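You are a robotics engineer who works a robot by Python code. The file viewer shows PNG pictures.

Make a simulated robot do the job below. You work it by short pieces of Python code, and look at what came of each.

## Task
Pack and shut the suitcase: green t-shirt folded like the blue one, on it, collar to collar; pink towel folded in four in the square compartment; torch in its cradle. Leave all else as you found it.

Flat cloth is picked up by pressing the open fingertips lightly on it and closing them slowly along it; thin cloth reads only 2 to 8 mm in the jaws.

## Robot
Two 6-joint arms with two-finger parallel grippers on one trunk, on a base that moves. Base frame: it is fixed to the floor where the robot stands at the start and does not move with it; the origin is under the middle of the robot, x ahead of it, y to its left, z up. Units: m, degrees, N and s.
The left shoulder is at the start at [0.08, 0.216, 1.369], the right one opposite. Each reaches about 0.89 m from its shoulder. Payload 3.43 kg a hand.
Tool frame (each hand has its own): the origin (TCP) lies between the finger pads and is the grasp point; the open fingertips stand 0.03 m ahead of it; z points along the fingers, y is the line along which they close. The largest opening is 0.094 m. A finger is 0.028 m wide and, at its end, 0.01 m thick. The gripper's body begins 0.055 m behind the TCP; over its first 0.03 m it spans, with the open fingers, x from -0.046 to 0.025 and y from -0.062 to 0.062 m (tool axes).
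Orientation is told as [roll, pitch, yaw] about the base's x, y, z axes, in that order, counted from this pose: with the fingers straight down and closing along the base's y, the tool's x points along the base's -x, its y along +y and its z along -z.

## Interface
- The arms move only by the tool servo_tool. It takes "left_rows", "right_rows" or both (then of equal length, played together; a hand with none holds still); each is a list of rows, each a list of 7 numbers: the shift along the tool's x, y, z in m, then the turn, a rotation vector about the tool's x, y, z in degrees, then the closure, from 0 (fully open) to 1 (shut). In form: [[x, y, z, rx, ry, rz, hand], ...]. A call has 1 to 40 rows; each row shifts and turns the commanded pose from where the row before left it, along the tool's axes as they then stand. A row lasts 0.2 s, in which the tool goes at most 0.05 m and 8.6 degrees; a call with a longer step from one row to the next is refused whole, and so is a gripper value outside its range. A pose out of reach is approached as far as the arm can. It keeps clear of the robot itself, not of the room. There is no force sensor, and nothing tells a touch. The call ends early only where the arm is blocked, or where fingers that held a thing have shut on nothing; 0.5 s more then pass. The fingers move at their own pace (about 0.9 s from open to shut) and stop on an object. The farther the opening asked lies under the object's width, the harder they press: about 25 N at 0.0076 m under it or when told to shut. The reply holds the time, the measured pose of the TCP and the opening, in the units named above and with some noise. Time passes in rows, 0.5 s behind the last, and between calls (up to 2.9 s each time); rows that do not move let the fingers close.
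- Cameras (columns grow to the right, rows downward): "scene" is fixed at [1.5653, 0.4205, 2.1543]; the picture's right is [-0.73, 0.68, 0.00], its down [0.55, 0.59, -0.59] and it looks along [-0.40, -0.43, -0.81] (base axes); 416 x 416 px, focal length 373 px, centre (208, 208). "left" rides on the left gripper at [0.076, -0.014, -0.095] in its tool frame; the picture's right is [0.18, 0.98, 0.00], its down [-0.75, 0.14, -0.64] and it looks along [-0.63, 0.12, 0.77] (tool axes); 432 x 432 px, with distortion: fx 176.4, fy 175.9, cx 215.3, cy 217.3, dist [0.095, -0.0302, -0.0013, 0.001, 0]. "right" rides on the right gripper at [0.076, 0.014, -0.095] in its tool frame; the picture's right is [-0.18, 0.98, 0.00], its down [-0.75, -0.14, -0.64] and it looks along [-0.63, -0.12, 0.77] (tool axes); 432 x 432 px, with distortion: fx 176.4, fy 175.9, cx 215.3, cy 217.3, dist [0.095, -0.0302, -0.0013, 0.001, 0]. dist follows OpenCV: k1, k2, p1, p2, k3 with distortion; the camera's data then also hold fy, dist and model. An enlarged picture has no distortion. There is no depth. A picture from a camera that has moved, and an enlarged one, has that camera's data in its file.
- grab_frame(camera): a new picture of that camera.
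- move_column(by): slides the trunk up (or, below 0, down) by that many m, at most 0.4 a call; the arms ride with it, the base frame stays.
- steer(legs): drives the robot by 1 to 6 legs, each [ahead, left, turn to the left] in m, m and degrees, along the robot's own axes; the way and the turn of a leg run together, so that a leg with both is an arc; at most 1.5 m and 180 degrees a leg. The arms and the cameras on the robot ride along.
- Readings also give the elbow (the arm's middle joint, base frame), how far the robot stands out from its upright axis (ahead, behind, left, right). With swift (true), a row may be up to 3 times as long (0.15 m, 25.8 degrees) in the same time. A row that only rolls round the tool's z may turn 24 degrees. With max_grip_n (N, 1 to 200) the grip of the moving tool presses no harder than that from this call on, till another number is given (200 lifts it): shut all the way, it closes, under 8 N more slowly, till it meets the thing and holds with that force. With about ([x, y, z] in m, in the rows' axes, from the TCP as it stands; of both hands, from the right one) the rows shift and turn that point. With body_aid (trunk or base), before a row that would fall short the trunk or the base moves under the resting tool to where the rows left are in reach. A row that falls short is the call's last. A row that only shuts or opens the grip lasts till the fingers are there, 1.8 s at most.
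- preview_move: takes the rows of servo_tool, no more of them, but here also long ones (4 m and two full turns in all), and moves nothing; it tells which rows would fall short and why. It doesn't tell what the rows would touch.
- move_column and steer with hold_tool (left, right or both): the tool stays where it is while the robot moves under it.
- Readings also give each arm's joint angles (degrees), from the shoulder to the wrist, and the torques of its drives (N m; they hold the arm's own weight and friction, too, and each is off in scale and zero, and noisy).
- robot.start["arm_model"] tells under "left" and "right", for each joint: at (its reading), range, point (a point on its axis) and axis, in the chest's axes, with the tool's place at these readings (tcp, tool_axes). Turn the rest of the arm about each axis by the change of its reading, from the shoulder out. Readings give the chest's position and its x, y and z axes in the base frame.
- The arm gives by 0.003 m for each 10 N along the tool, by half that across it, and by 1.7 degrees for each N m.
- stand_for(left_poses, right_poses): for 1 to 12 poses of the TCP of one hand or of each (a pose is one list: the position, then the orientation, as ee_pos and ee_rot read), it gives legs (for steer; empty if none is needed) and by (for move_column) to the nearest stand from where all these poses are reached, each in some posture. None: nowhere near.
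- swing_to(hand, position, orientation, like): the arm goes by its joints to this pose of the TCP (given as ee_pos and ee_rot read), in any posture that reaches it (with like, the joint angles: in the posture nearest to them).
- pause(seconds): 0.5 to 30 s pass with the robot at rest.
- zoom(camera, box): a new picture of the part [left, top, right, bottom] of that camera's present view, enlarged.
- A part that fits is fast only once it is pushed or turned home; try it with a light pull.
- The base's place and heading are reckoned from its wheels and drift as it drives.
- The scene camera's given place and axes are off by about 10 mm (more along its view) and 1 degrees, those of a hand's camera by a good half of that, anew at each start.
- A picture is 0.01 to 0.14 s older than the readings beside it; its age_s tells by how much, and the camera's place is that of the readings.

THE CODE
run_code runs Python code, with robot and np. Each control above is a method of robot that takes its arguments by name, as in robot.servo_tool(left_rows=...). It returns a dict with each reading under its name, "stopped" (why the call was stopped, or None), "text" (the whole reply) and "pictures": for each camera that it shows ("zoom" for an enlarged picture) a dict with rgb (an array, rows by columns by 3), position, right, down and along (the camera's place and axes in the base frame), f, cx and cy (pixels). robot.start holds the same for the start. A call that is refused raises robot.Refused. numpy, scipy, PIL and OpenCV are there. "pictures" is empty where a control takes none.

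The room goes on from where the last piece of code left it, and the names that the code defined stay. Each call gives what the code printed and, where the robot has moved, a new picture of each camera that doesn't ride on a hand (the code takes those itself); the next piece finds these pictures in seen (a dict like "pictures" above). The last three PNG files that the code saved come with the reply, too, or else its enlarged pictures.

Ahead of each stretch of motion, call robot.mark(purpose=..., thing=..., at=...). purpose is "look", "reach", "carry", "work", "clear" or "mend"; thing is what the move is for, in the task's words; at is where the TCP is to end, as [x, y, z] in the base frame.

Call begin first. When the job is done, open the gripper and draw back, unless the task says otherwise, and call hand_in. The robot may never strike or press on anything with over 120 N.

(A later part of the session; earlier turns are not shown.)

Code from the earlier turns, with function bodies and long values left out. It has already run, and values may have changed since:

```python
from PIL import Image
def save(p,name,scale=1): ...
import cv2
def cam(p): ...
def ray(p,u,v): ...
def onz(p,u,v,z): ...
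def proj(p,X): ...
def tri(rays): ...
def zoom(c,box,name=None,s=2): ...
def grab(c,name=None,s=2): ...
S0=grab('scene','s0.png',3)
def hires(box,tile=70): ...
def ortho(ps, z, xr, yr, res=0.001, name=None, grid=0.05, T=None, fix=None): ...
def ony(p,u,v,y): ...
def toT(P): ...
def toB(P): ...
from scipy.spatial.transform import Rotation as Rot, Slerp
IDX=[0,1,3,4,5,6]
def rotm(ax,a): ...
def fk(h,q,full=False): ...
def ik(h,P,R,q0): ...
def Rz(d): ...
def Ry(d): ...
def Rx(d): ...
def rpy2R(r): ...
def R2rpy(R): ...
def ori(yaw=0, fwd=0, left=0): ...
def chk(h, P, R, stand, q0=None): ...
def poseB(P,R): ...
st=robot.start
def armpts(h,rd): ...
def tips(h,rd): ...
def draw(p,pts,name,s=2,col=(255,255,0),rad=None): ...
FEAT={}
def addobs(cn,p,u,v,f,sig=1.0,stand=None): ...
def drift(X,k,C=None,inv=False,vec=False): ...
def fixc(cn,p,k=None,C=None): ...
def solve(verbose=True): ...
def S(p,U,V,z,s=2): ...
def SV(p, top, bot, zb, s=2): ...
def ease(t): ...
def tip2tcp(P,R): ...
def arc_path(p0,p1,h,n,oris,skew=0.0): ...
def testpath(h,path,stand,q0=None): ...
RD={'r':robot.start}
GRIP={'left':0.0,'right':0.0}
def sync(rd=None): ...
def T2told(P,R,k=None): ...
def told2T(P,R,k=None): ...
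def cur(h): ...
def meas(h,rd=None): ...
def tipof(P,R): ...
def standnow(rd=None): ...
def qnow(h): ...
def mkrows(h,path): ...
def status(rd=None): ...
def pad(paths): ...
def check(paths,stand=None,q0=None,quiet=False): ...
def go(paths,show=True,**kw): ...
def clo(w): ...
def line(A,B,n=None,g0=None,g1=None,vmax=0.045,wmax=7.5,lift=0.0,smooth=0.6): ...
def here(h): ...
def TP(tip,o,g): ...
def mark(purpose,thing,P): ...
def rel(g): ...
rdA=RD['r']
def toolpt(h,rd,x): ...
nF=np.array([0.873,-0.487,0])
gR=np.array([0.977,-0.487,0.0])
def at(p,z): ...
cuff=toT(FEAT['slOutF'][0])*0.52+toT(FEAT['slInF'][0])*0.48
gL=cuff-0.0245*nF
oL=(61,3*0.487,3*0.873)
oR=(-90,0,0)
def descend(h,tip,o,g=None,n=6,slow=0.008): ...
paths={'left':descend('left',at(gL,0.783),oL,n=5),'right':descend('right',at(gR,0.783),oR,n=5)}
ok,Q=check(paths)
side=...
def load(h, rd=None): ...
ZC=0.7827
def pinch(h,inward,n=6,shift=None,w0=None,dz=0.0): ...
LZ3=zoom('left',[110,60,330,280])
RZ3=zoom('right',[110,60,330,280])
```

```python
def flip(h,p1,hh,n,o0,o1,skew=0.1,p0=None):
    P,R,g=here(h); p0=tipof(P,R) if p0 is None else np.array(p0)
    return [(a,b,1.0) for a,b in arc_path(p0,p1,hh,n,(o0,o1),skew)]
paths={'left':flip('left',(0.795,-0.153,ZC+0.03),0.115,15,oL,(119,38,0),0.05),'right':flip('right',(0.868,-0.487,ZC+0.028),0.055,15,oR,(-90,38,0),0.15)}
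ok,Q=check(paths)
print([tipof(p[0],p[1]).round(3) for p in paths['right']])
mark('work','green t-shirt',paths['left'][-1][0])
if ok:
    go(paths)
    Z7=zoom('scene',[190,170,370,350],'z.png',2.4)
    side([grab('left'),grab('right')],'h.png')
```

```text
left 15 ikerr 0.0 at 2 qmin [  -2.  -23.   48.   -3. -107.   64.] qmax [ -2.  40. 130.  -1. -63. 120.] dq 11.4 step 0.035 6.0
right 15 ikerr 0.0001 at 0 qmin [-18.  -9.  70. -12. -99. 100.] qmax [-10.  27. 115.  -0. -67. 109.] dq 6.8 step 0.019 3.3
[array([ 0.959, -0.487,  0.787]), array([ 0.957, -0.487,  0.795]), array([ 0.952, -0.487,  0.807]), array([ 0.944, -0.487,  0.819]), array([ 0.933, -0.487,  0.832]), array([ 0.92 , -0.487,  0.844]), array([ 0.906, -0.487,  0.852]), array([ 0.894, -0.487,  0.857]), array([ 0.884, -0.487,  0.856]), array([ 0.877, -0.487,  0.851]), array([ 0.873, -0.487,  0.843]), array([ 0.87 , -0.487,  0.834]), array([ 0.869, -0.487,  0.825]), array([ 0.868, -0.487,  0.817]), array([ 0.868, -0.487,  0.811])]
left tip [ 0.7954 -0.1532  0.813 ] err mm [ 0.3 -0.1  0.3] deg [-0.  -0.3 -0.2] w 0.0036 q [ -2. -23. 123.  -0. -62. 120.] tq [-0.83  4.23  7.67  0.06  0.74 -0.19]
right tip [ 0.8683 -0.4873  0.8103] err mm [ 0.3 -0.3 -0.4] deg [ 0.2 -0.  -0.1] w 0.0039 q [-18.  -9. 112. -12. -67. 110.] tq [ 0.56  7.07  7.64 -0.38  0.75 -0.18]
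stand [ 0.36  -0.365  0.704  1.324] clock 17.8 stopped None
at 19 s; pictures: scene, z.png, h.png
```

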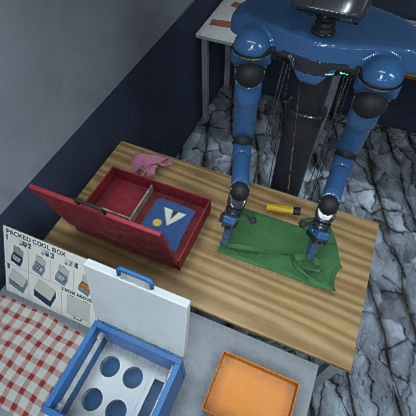

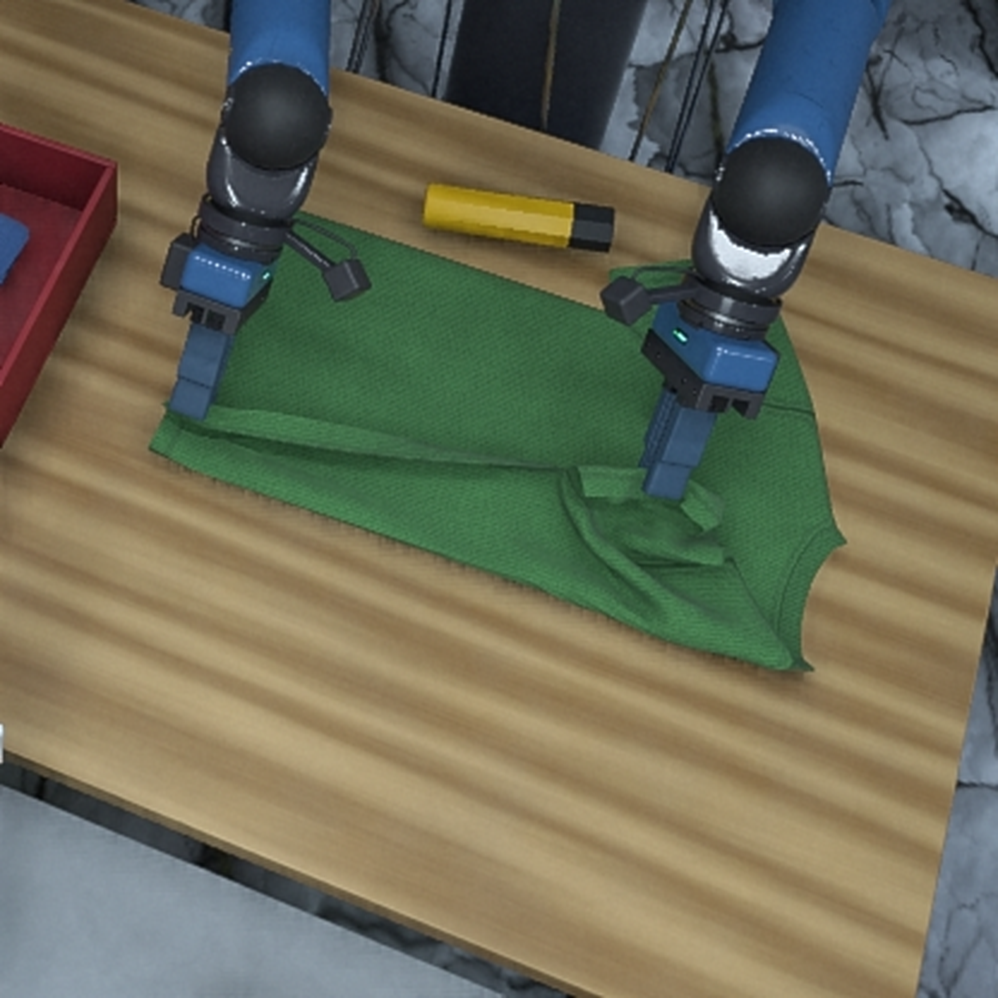

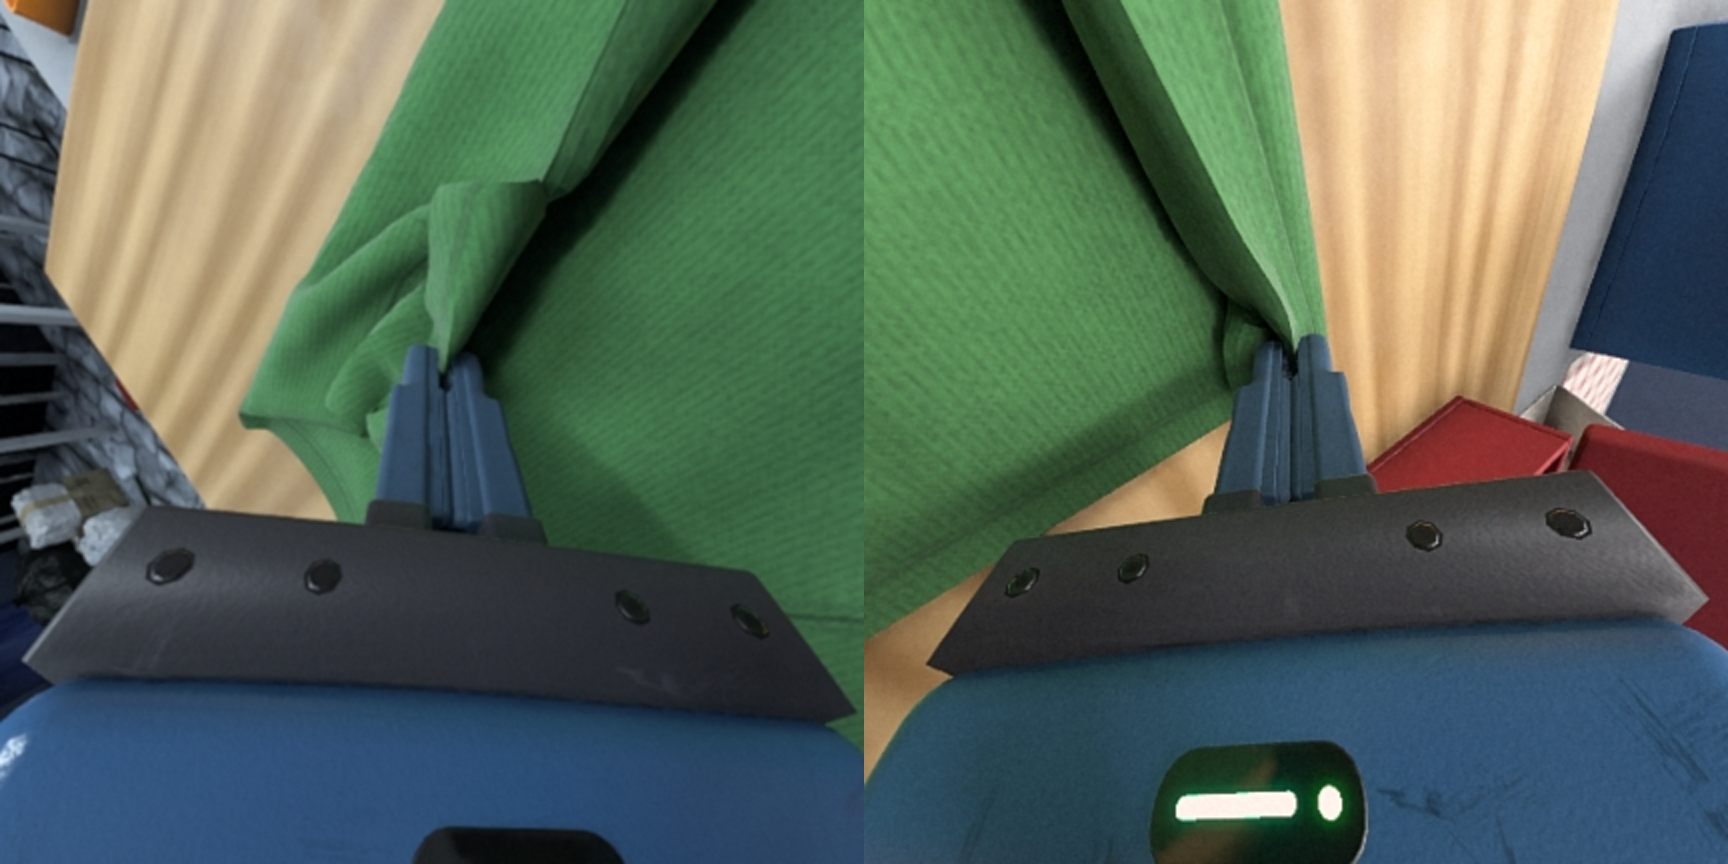

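```python
def smap(xr,yr,z=None,res=0.0006,name='o.png',tile=80,grid=0.05):
    z=ZC if z is None else z
    c=fixc('scene',S0); pts=proj(c,toB([[u,v,z] for u in xr for v in yr]))
    x0,y0=np.floor(pts.min(0)).clip(0,416); x1,y1=np.ceil(pts.max(0)).clip(0,416)
    ps=[]
    from matplotlib.path import Path
    poly=Path(pts[[0,1,3,2]])
    for x in np.arange(x0,x1,tile-4):
        for y in np.arange(y0,y1,tile-4):
            xx=int(min(x,416-tile)); yy=int(min(y,416-tile))
            if poly.intersects_path(Path([[xx,yy],[xx+tile,yy],[xx+tile,yy+tile],[xx,yy+tile],[xx,yy]]),filled=True):
                ps.append(fixc('scene',zoom('scene',[xx,yy,xx+tile,yy+tile])))
    return ortho(ps,z,xr,yr,res,name,grid,T=toB),ps
try:
    _=smap((0.5,1.0),(-0.56,0.04),res=0.0005)
except Exception as e: print(e)
```

```text
No module named 'matplotlib'
at 19 s; pictures: none, as the robot has not moved
```

```python
def smap(xr,yr,z=None,res=0.0006,name='o.png',tile=80,grid=0.05):
    z=ZC if z is None else z
    c=fixc('scene',S0); pts=proj(c,toB([[u,v,z] for u in xr for v in yr]))
    m=np.zeros((416,416),np.uint8); cv2.fillConvexPoly(m,pts[[0,1,3,2]].round().astype(np.int32),1)
    x0,y0=np.floor(pts.min(0)-2).clip(0,416); x1,y1=np.ceil(pts.max(0)).clip(0,416)
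    ps=[]
    for x in np.arange(x0,x1,tile-4):
        for y in np.arange(y0,y1,tile-4):
            xx=int(min(x,416-tile)); yy=int(min(y,416-tile))
            if m[yy:yy+tile,xx:xx+tile].any(): ps.append(fixc('scene',zoom('scene',[xx,yy,xx+tile,yy+tile])))
    return ortho(ps,z,xr,yr,res,name,grid,T=toB),ps
_=smap((0.5,1.0),(-0.56,0.04),res=0.0005)
```

```text
at 22 s; pictures: o.png
```

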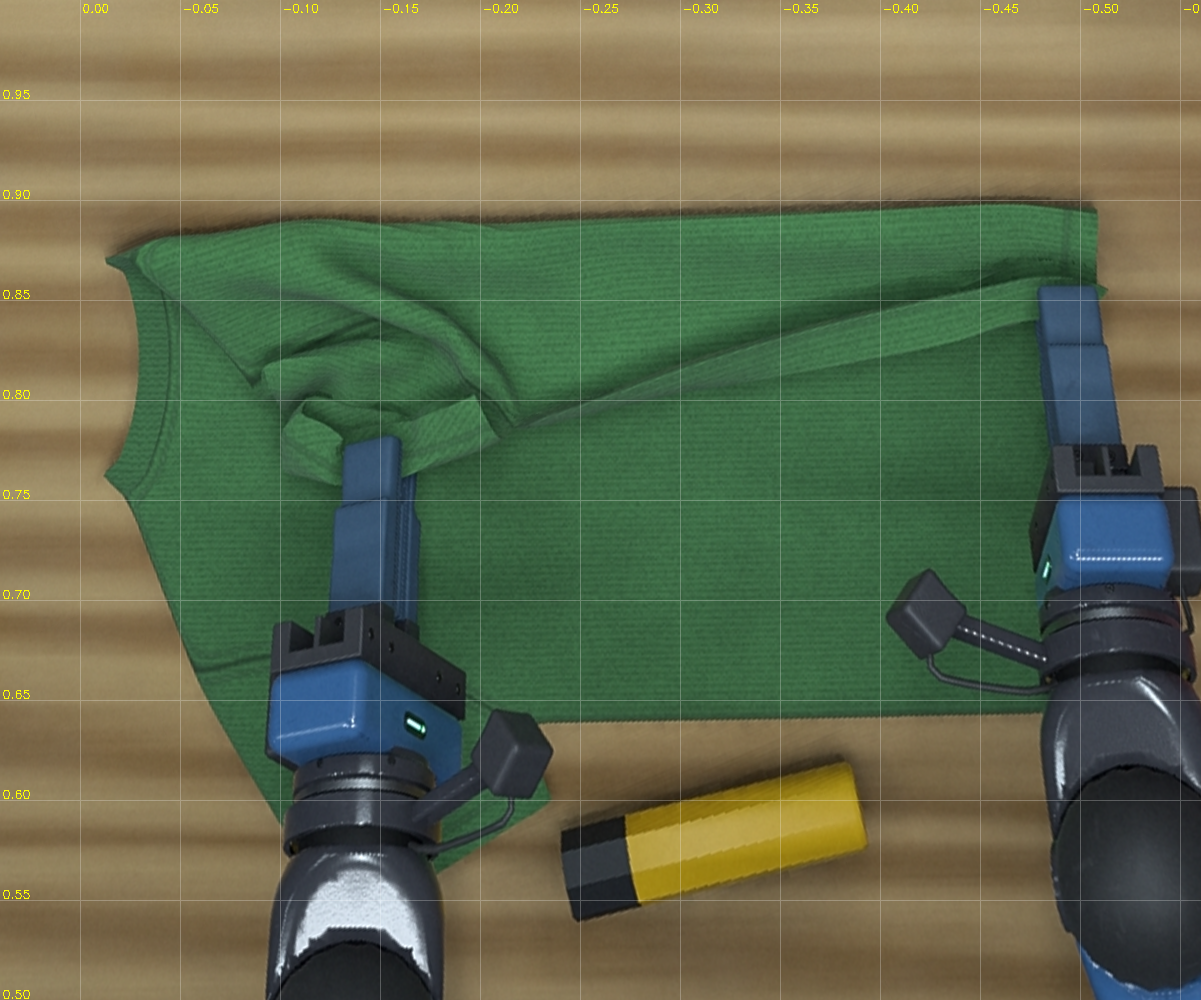

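```python
from scipy.interpolate import PchipInterpolator, CubicSpline
ORI={'left':(119,38,0),'right':(-90,38,0)}
def keys(h,ks,o0=None,cubic=False):
    # ks: list of (row, tip, ori tuple, closure); starts at the present commanded pose
    P,R,g=here(h); o0=ORI[h] if o0 is None else o0
    dR=Rot.from_matrix(R@ori(*o0).T).as_rotvec()
    T=[0]+[k[0] for k in ks]
    V=np.array([list(tipof(P,R))+list(o0)]+[list(k[1])+list(k[2]) for k in ks],float)
    G=[g]+[k[3] for k in ks]
    Te=[T[0]-0.6]+T+[T[-1]+0.6]; Ve=np.vstack([V[0],V,V[-1]])
    f=CubicSpline(T,V,bc_type='clamped') if cubic else PchipInterpolator(Te,Ve)
    out=[]
    for i in range(1,T[-1]+1):
        v=f(i); Rr=Rot.from_rotvec(dR*max(0,1-i/T[1])).as_matrix()@ori(*v[3:])
        out.append((tip2tcp(v[:3],Rr),Rr,float(np.interp(i,T,G))))
    NEXT[h]=tuple(ks[-1][2])
    return out
NEXT={}
def run(paths,force=False,show=True,**kw):
    ok,Q=check(paths,quiet=not show)
    if not ok and not force: print('NOT RUN'); return None
    rd=go(paths,show=show,**kw)
    for h in paths:
        if h in NEXT: ORI[h]=NEXT[h]
    return rd
Z=lambda u,v,h:(u,v,ZC+h)
pl=keys('left',[(3,Z(0.85,-0.153,0.08),(108,30,0),1),(6,Z(0.91,-0.153,0.108),(92,20,0),1),(10,Z(0.975,-0.155,0.06),(76,10,0),1),(14,Z(0.915,-0.155,0.078),(92,20,0),1),(17,Z(0.86,-0.156,0.053),(108,30,0),1),(20,Z(0.815,-0.157,0.02),(119,38,0),1)])
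pr=keys('right',[(3,Z(0.89,-0.487,0.052),(-90,30,0),1),(6,Z(0.915,-0.487,0.052),(-90,20,0),1),(10,Z(0.942,-0.488,0.027),(-90,10,0),1),(14,Z(0.92,-0.488,0.036),(-90,20,0),1),(17,Z(0.90,-0.489,0.028),(-90,30,0),1),(20,Z(0.885,-0.489,0.015),(-90,38,0),1)])
mark('mend','green t-shirt',pl[-1][0])
run({'left':pl,'right':pr})
_=smap((0.6,1.0),(-0.56,0.04),res=0.0005)
side([grab('left'),grab('right')],'h.png')
```

```text
left 20 ikerr 0.0002 at 10 qmin [  -3.  -20.   84.   -1. -103.   77.] qmax [ -1.  24. 124.  -0. -62. 121.] dq 9.9 step 0.033 6.7
right 20 ikerr 0.0001 at 9 qmin [-17.  -8.  87. -12. -96. 101.] qmax [-11.  19. 113.  -2. -64. 109.] dq 6.3 step 0.016 3.5
left tip [ 0.8155 -0.1579  0.8037] err mm [ 0.5 -0.9  1. ] deg [-0.  -0.1 -0. ] w 0.0036 q [ -3. -20. 120.  -2. -62. 122.] tq [-1.14  5.55  7.58  0.03  0.72 -0.12]
right tip [ 0.8861 -0.4894  0.7977] err mm [ 1.1 -0.3 -0. ] deg [-0.1 -0.1 -0. ] w 0.0039 q [-16.  -7. 108. -12. -64. 109.] tq [ 0.65  6.9   7.67 -0.29  0.74 -0.24]
stand [ 0.361 -0.365  0.697  1.324] clock 27.0 stopped None
at 29 s; pictures: scene, o.png, h.png
```

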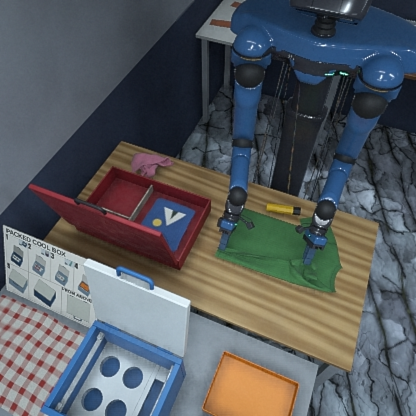

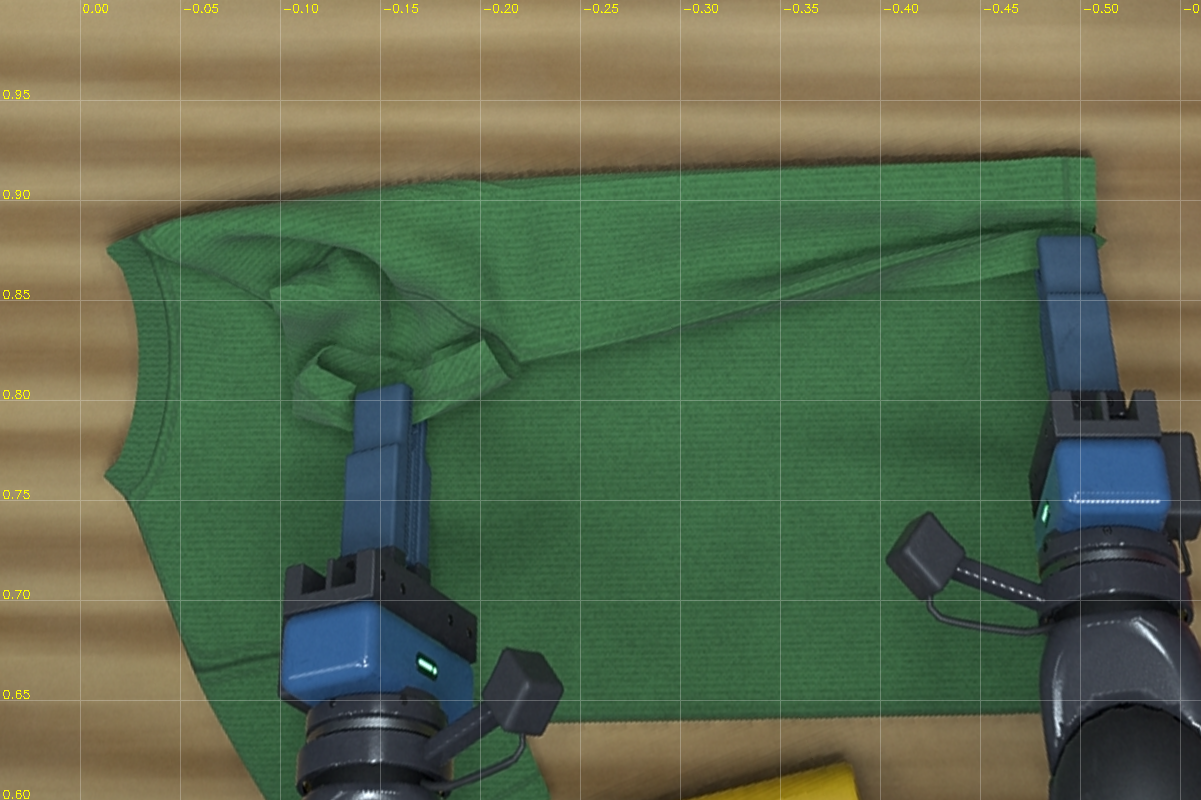

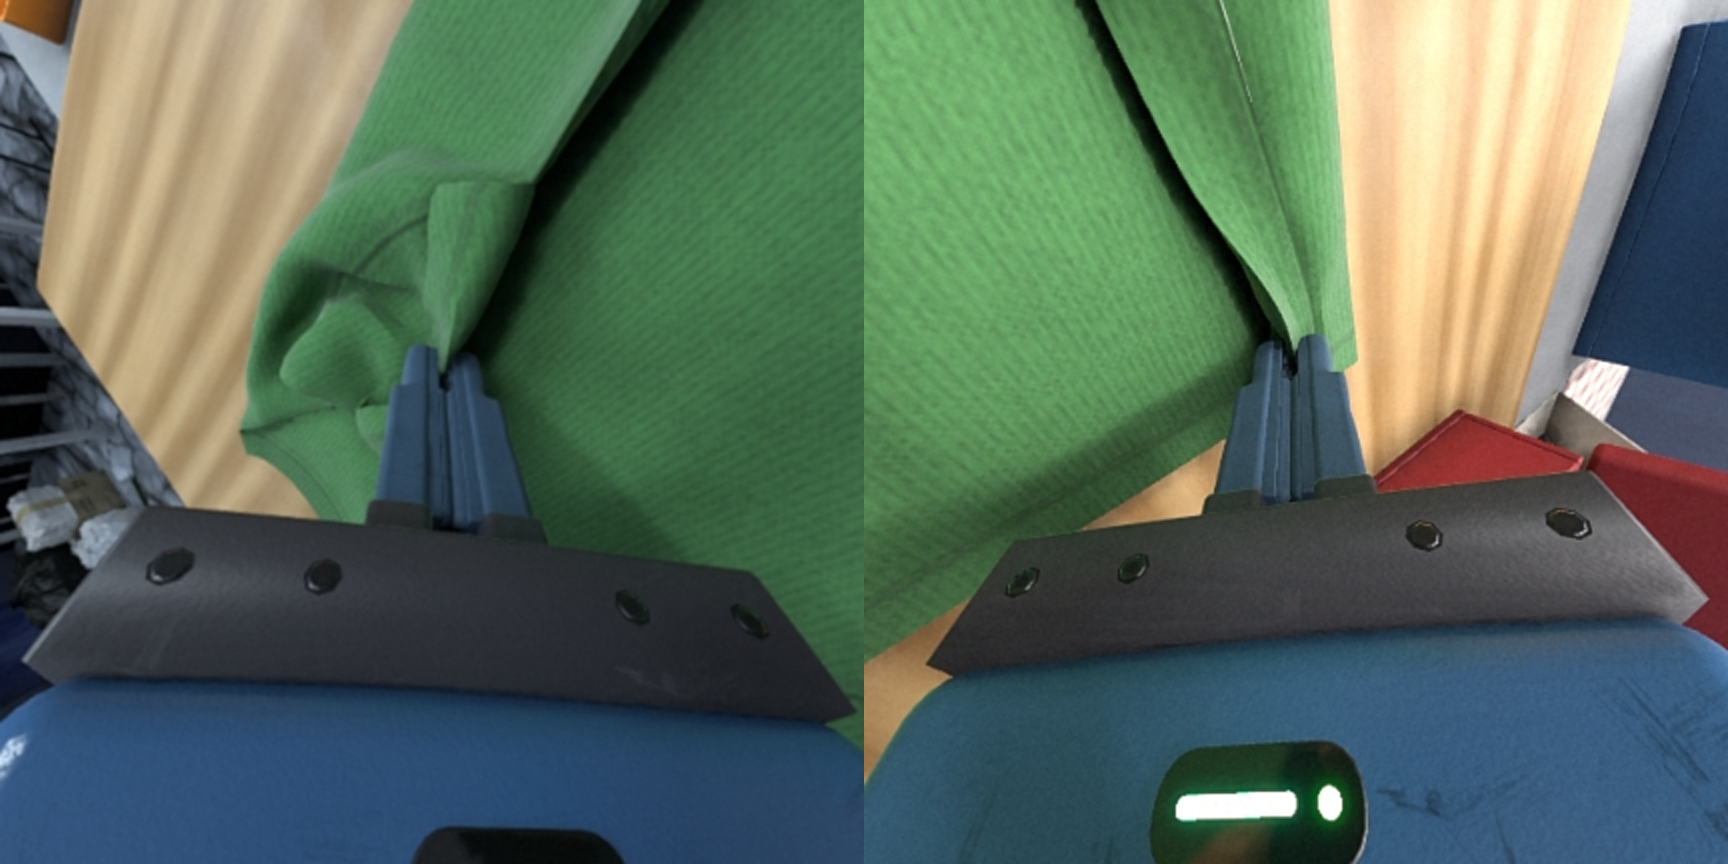

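```python
g4=clo(0.04)
pl=keys('left',[(2,Z(0.80,-0.163,0.015),(119,36,0),1),(5,Z(0.785,-0.165,0.02),(119,25,0),g4),(9,Z(0.73,-0.165,0.05),(120,15,0),g4)])
pr=keys('right',[(2,Z(0.883,-0.489,0.014),(-90,36,0),1),(5,Z(0.868,-0.489,0.02),(-90,25,0),g4),(9,Z(0.81,-0.489,0.045),(-90,15,0),g4)])
mark('clear','green t-shirt',pl[-1][0])
if run({'left':pl,'right':pr}):
    rd=robot.move_column(by=0.12); RD['r']=rd; sync(); status()
    _=smap((0.48,1.0),(-0.56,0.04),res=0.0005)
    side([grab('left'),grab('right')],'h.png')
```

```text
left 9 ikerr 0.0002 at 1 qmin [ -5. -21. 120.  -2. -98. 122.] qmax [ -3. -16. 131.  -1. -62. 124.] dq 6.8 step 0.02 4.3
right 9 ikerr 0.0001 at 1 qmin [-16.  -7. 108. -11. -99. 105.] qmax [-15.  -2. 117.  -4. -65. 108.] dq 6.0 step 0.02 4.3
left tip [ 0.7303 -0.1652  0.8339] err mm [ 0.2 -0.2  1.1] deg [-0.  -0.3 -0.1] w 0.0402 q [ -5. -18. 131.  -1. -98. 124.] tq [-0.85  4.68  6.22 -0.05  0.28 -0.14]
right tip [ 0.8101 -0.4893  0.8275] err mm [ 0.  -0.3 -0.2] deg [-0.2 -0.2  0.1] w 0.0402 q [-16.  -4. 118.  -4. -99. 105.] tq [ 0.2   8.    6.95 -0.2   0.27 -0.23]
stand [ 0.36  -0.365  0.704  1.324] clock 31.0 stopped None
left tip [ 0.7307 -0.1656  0.9529] err mm [0. 0. 0.] deg [0. 0. 0.] w 0.0402 q [ -5. -18. 131.  -1. -98. 124.] tq [-1.13  4.53  7.23 -0.04  0.2  -0.11]
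right tip [ 0.8101 -0.4898  0.9473] err mm [0. 0. 0.] deg [0. 0. 0.] w 0.0402 q [-16.  -4. 118.  -4. -99. 105.] tq [ 0.58  8.06  7.47 -0.17  0.18 -0.23]
stand [ 0.36  -0.365  0.704  1.444] clock 33.1 stopped None
at 33 s; pictures: scene, o.png, h.png
```

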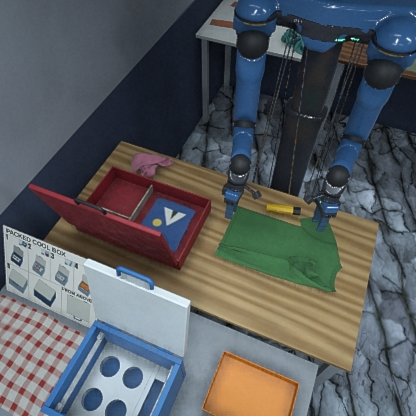

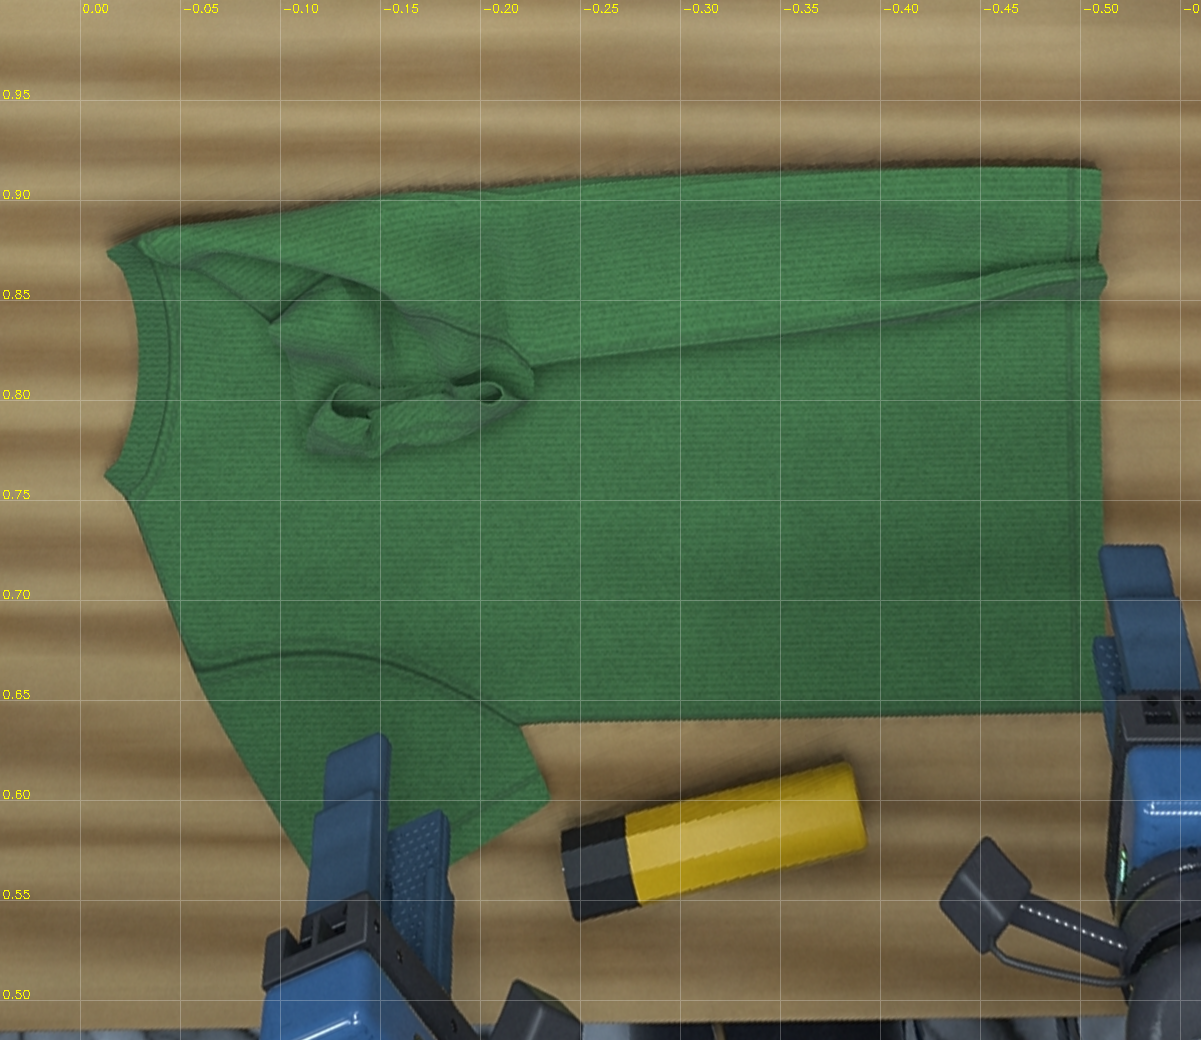

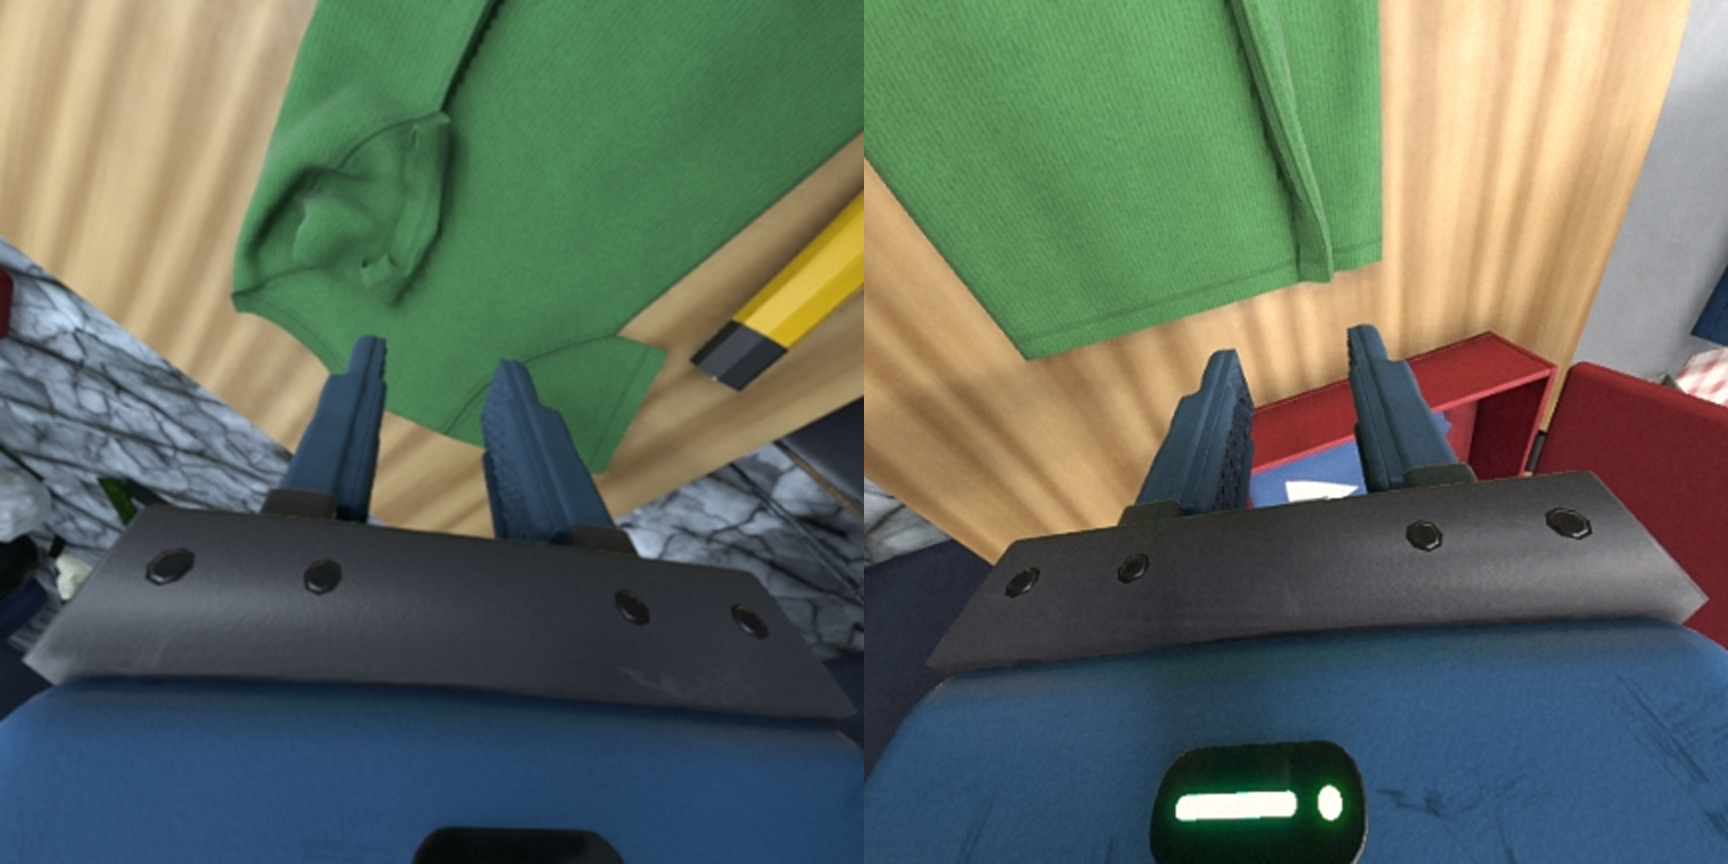

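```python
LZ4=zoom('left',[100,20,250,170],'lz.png',2.4)
SZ4=zoom('scene',[278,243,348,313],'sz.png',2.4)
_=ortho([fixc('left',LZ4)],ZC+0.005,(0.72,0.94),(-0.26,0.02),0.0003,'o.png',0.02,T=toB)
```

```text
at 33 s; pictures: lz.png, sz.png, o.png
```

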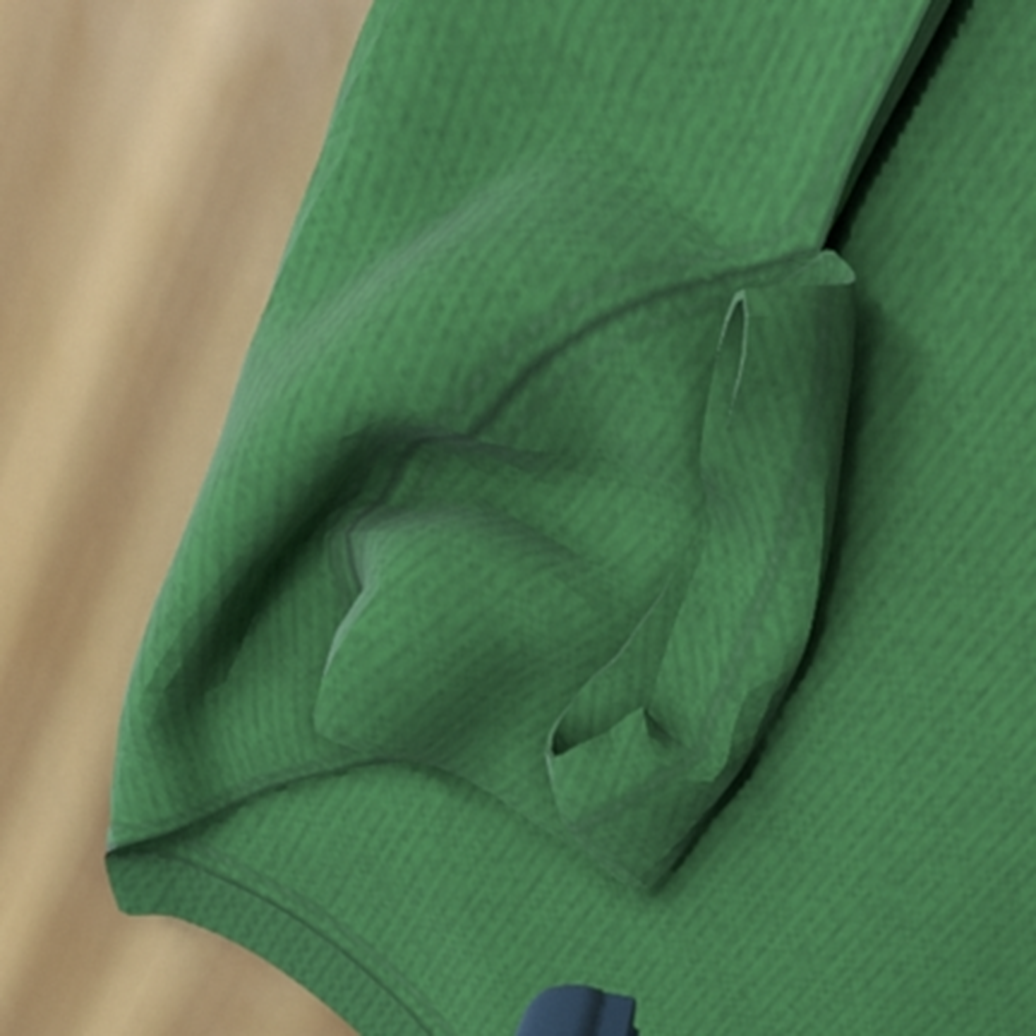

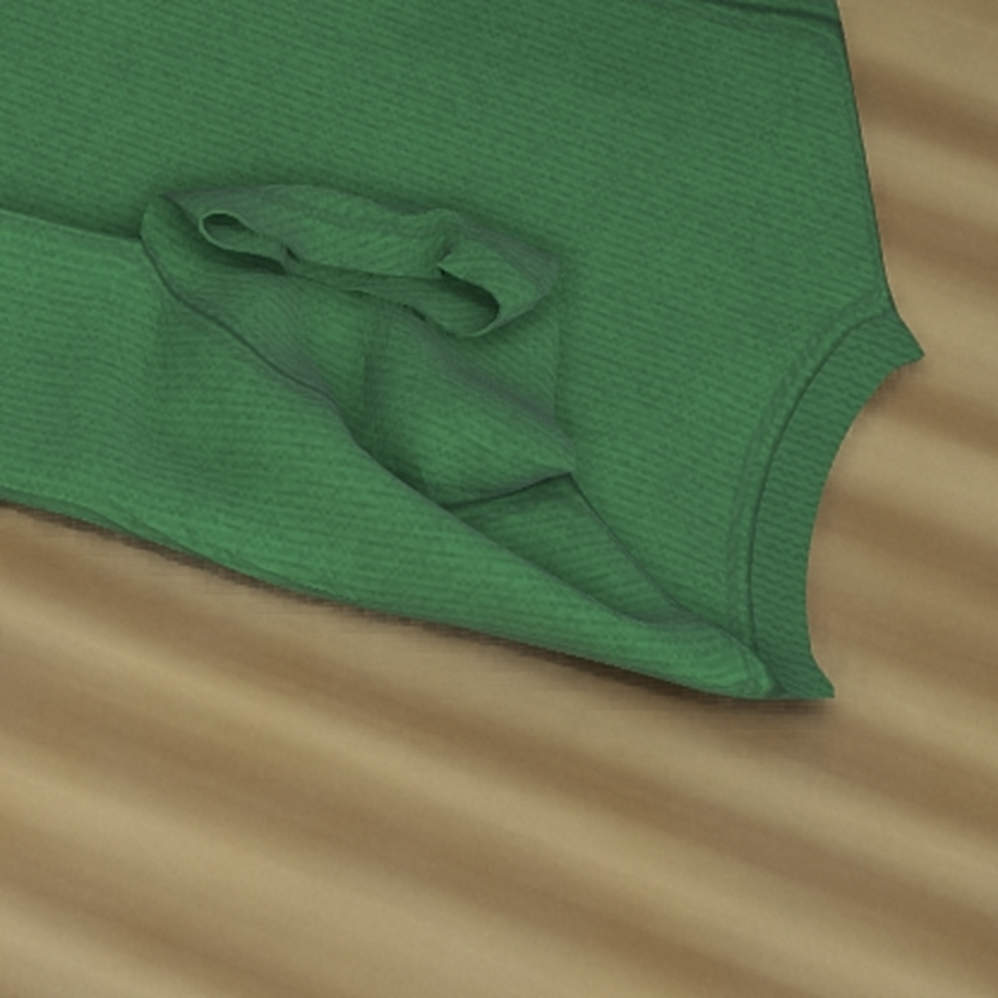

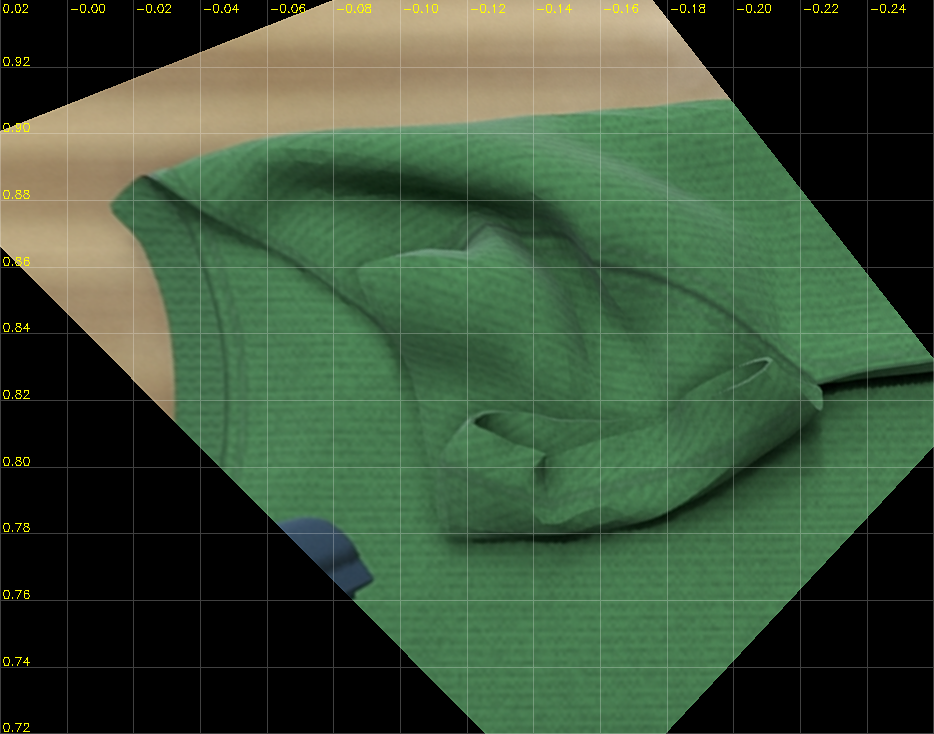

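```python
def tr(*obs):
    X,e=tri([ray(fixc(cn,p,k),u/s,v/s) for cn,p,k,u,v,s in obs]); X=toT(X); return np.r_[X[:2],X[2]-ZC].round(3),np.round(e,4)
for nm,a,b in [('pleat',(572,475),(318,722)),('notch',(443,268),(645,710)),('cuff in',(203,222),(742,292)),('neck',(832,697),(125,912)),('pit',(140,238),(822,250)),('cuff tip',(498,312),(550,755)),('crease',(558,265),(655,892))]:
    print(nm,tr(('scene',SZ4,1,*a,2.4),('left',LZ4,1,*b,2.4)))
# silhouette of the loop seen by both cameras, on planes of several heights
for hh in (0.005,0.015,0.025):
    print(hh,'scene inner rim',[S(SZ4,*p,ZC+hh,2.4).round(3)[:2] for p in [(620,608),(520,555),(440,503)]],'left outer rim',[toT(onz(fixc('left',LZ4),p[0]/2.4,p[1]/2.4,ZC+hh)).round(3)[:2] for p in [(122,720),(170,570),(250,355)]])
```

```text
pleat (array([ 0.852, -0.097,  0.024]), array([0.0004, 0.0004]))
notch (array([ 0.801, -0.146,  0.017]), array([0.0009, 0.0009]))
cuff in (array([ 0.824, -0.212,  0.035]), array([0.0002, 0.0002]))
neck (array([ 0.877, -0.014,  0.005]), array([0.0002, 0.0002]))
pit (array([ 0.823, -0.225,  0.012]), array([0.0005, 0.0005]))
cuff tip (array([ 0.81 , -0.127,  0.022]), array([0.0003, 0.0003]))
crease (array([ 0.778, -0.114,  0.003]), array([0.0002, 0.0002]))
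0.005 scene inner rim [array([ 0.875, -0.073]), array([ 0.871, -0.102]), array([ 0.864, -0.126])] left outer rim [array([ 0.897, -0.055]), array([ 0.902, -0.092]), array([ 0.905, -0.138])]
0.015 scene inner rim [array([ 0.88 , -0.074]), array([ 0.876, -0.103]), array([ 0.87 , -0.127])] left outer rim [array([ 0.892, -0.061]), array([ 0.896, -0.096]), array([ 0.899, -0.141])]
0.025 scene inner rim [array([ 0.886, -0.076]), array([ 0.881, -0.104]), array([ 0.875, -0.128])] left outer rim [array([ 0.887, -0.067]), array([ 0.891, -0.101]), array([ 0.894, -0.144])]
at 33 s; pictures: none, as the robot has not moved
```

```python
gs=0.93
pl=keys('left',[(7,Z(0.865,-0.075,0.04),(92,0,0),gs),(10,Z(0.867,-0.075,0.009),(90,0,0),gs),(15,Z(0.903,-0.07,0.008),(90,0,0),gs),(18,Z(0.90,-0.075,0.04),(90,0,0),gs),(22,Z(0.85,-0.14,0.07),(90,5,0),gs)],o0=(120,15,0))
pr=keys('right',[(10,Z(0.68,-0.492,0.08),(-90,0,0),g4)],o0=(-90,15,0))
mark('mend','green t-shirt',pl[14][0])
if run({'left':pl,'right':pr}):
    LZ4=zoom('left',[100,0,340,240],'lz.png',2.4)
    SZ4=zoom('scene',[278,243,348,313],'sz.png',2.4)
    _=ortho([fixc('left',LZ4)],ZC+0.008,(0.72,0.94),(-0.26,0.02),0.0003,'o.png',0.02,T=toB)
```

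```text
left 22 ikerr 0.0001 at 9 qmin [ -3. -16.  58.  -1. -99.  80.] qmax [  9.  21. 129.   1. -79. 121.] dq 11.4 step 0.043 6.5
right 22 ikerr 0.0001 at 8 qmin [ -20.  -16.  115.   -4. -100.  105.] qmax [-16.  -4. 118.   0. -99. 110.] dq 1.9 step 0.022 2.2
left tip [ 0.85   -0.14    0.8527] err mm [0.1 0.1 0. ] deg [-0.2  0.3  0.2] w 0.006 q [  1.   6.  91.   0. -92.  89.] tq [-0.34 12.31  7.16  0.13 -0.05 -0.3 ]
right tip [ 0.6806 -0.4915  0.8632] err mm [0.6 0.4 0.5] deg [0.2 0.  0.1] w 0.0402 q [-20. -16. 115.   0. -99. 110.] tq [ 0.44  2.98  7.25 -0.05 -0.01 -0.25]
stand [ 0.361 -0.365  0.704  1.444] clock 37.9 stopped None
at 38 s; pictures: scene, lz.png, sz.png, o.png
```

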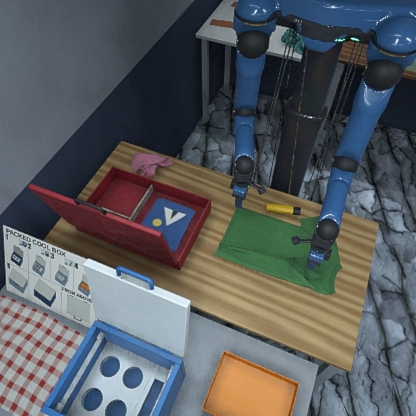

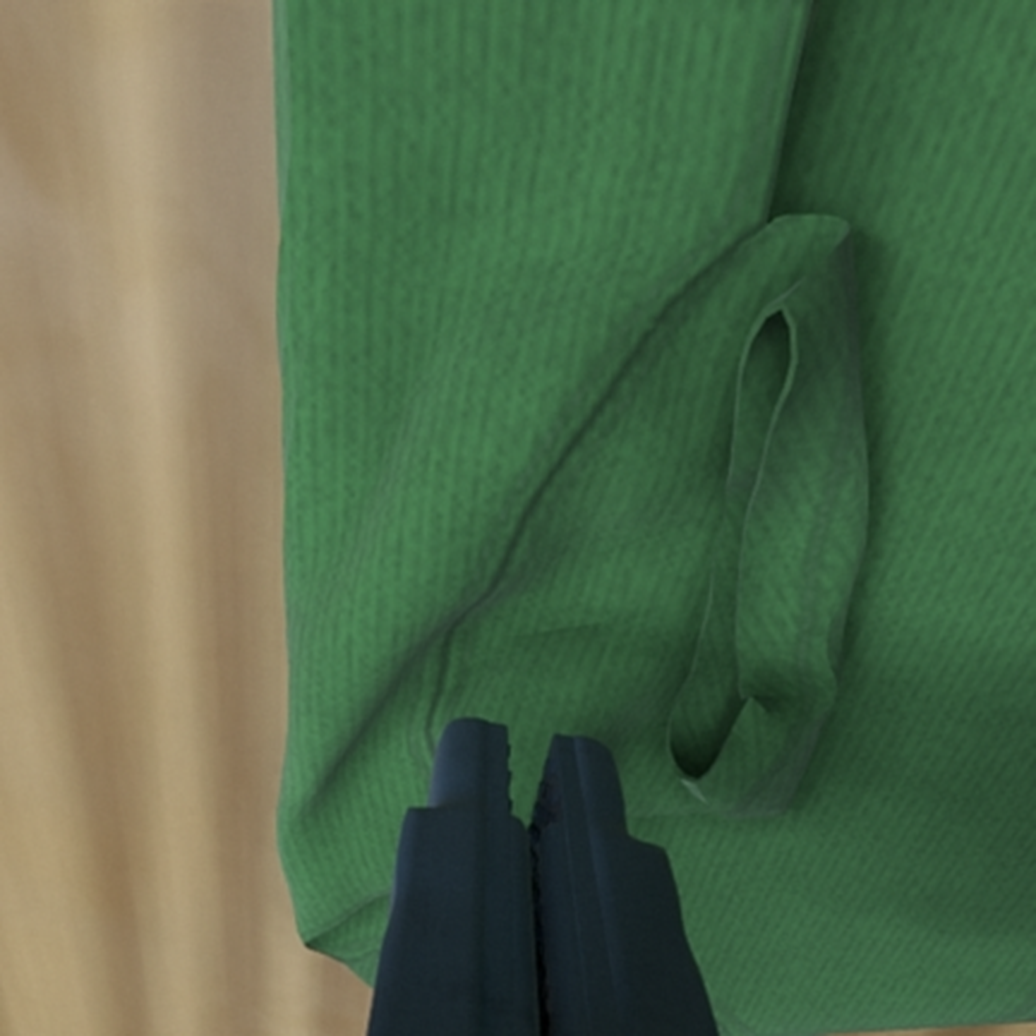

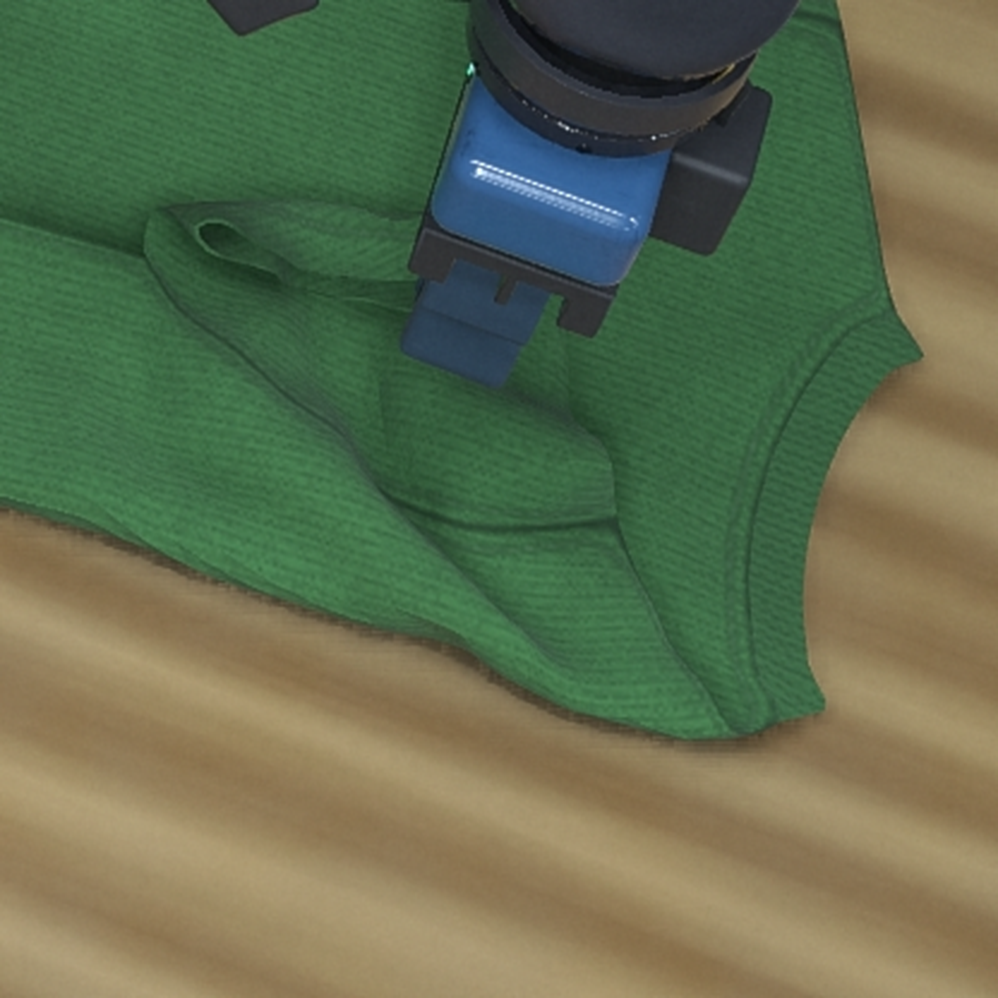

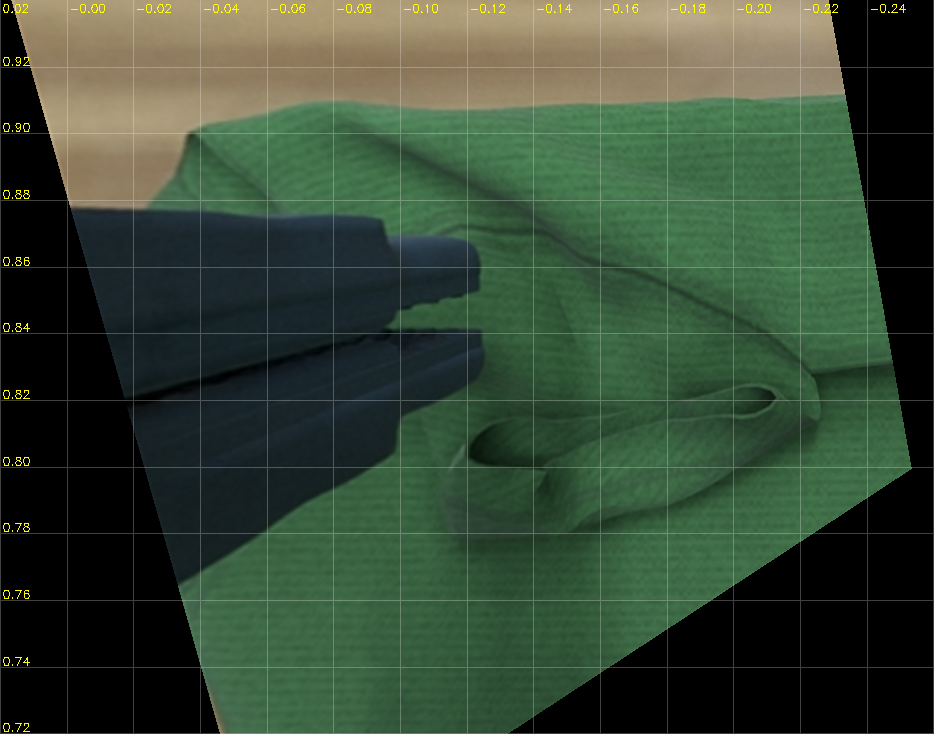

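```python
g3=clo(0.032)
nN=np.array([-0.85,-0.53,0]); cuffN=np.array([0.557,-0.164,0]); gL=cuffN-0.021*nN; gR=np.array([0.665,-0.494,0])
pl=keys('left',[(4,Z(0.84,-0.155,0.012),(90,0,0),gs),(6,Z(0.815,-0.158,0.010),(92,0,0),gs),(11,Z(0.745,-0.168,0.009),(96,0,0),gs),(14,Z(0.69,-0.165,0.05),(104,0,0),0.8),(19,Z(gL[0],gL[1],0.045),(122,0,0),g3)])
pr=keys('right',[(14,Z(0.675,-0.493,0.07),(-90,0,0),g3),(19,Z(gR[0],gR[1],0.045),(-90,0,0),g3)])
mark('mend','green t-shirt',pl[10][0])
if run({'left':pl,'right':pr}):
    _=smap((0.48,1.0),(-0.56,0.04),res=0.0005)
    LA=grab('left');RA=grab('right')
    a=ortho([fixc('left',LA)],ZC+.001,(0.5,0.7),(-0.26,-0.06),0.0003,'a.png',0.02,T=toB)
    b=ortho([fixc('right',RA)],ZC+.001,(0.58,0.78),(-0.56,-0.36),0.0003,'b.png',0.02,T=toB)
```

```text
left 19 ikerr 0.0002 at 0 qmin [ -4. -35.  77.  -0. -93.  89.] qmax [  0.   8. 120.   0. -85. 124.] dq 6.4 step 0.03 4.7
right 19 ikerr 0.0002 at 1 qmin [-20. -19. 111.   0. -99. 110.] qmax [-20. -16. 115.   0. -92. 111.] dq 1.4 step 0.008 0.0
left tip [ 0.5738 -0.1533  0.8292] err mm [-1.  -0.3  1.5] deg [-0.2  0.1  0.1] w 0.0321 q [ -2. -35. 120.   0. -86. 124.] tq [-0.82 -1.26  6.88 -0.11 -0.05 -0.28]
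right tip [ 0.6651 -0.4935  0.828 ] err mm [0.1 0.4 0.3] deg [0.2 0.  0.1] w 0.0312 q [-20. -18. 111.   0. -92. 111.] tq [ 0.31  2.21  7.32 -0.07 -0.02 -0.24]
stand [ 0.36  -0.365  0.697  1.444] clock 42.0 stopped None
at 42 s; pictures: scene, o.png, a.png, b.png
```

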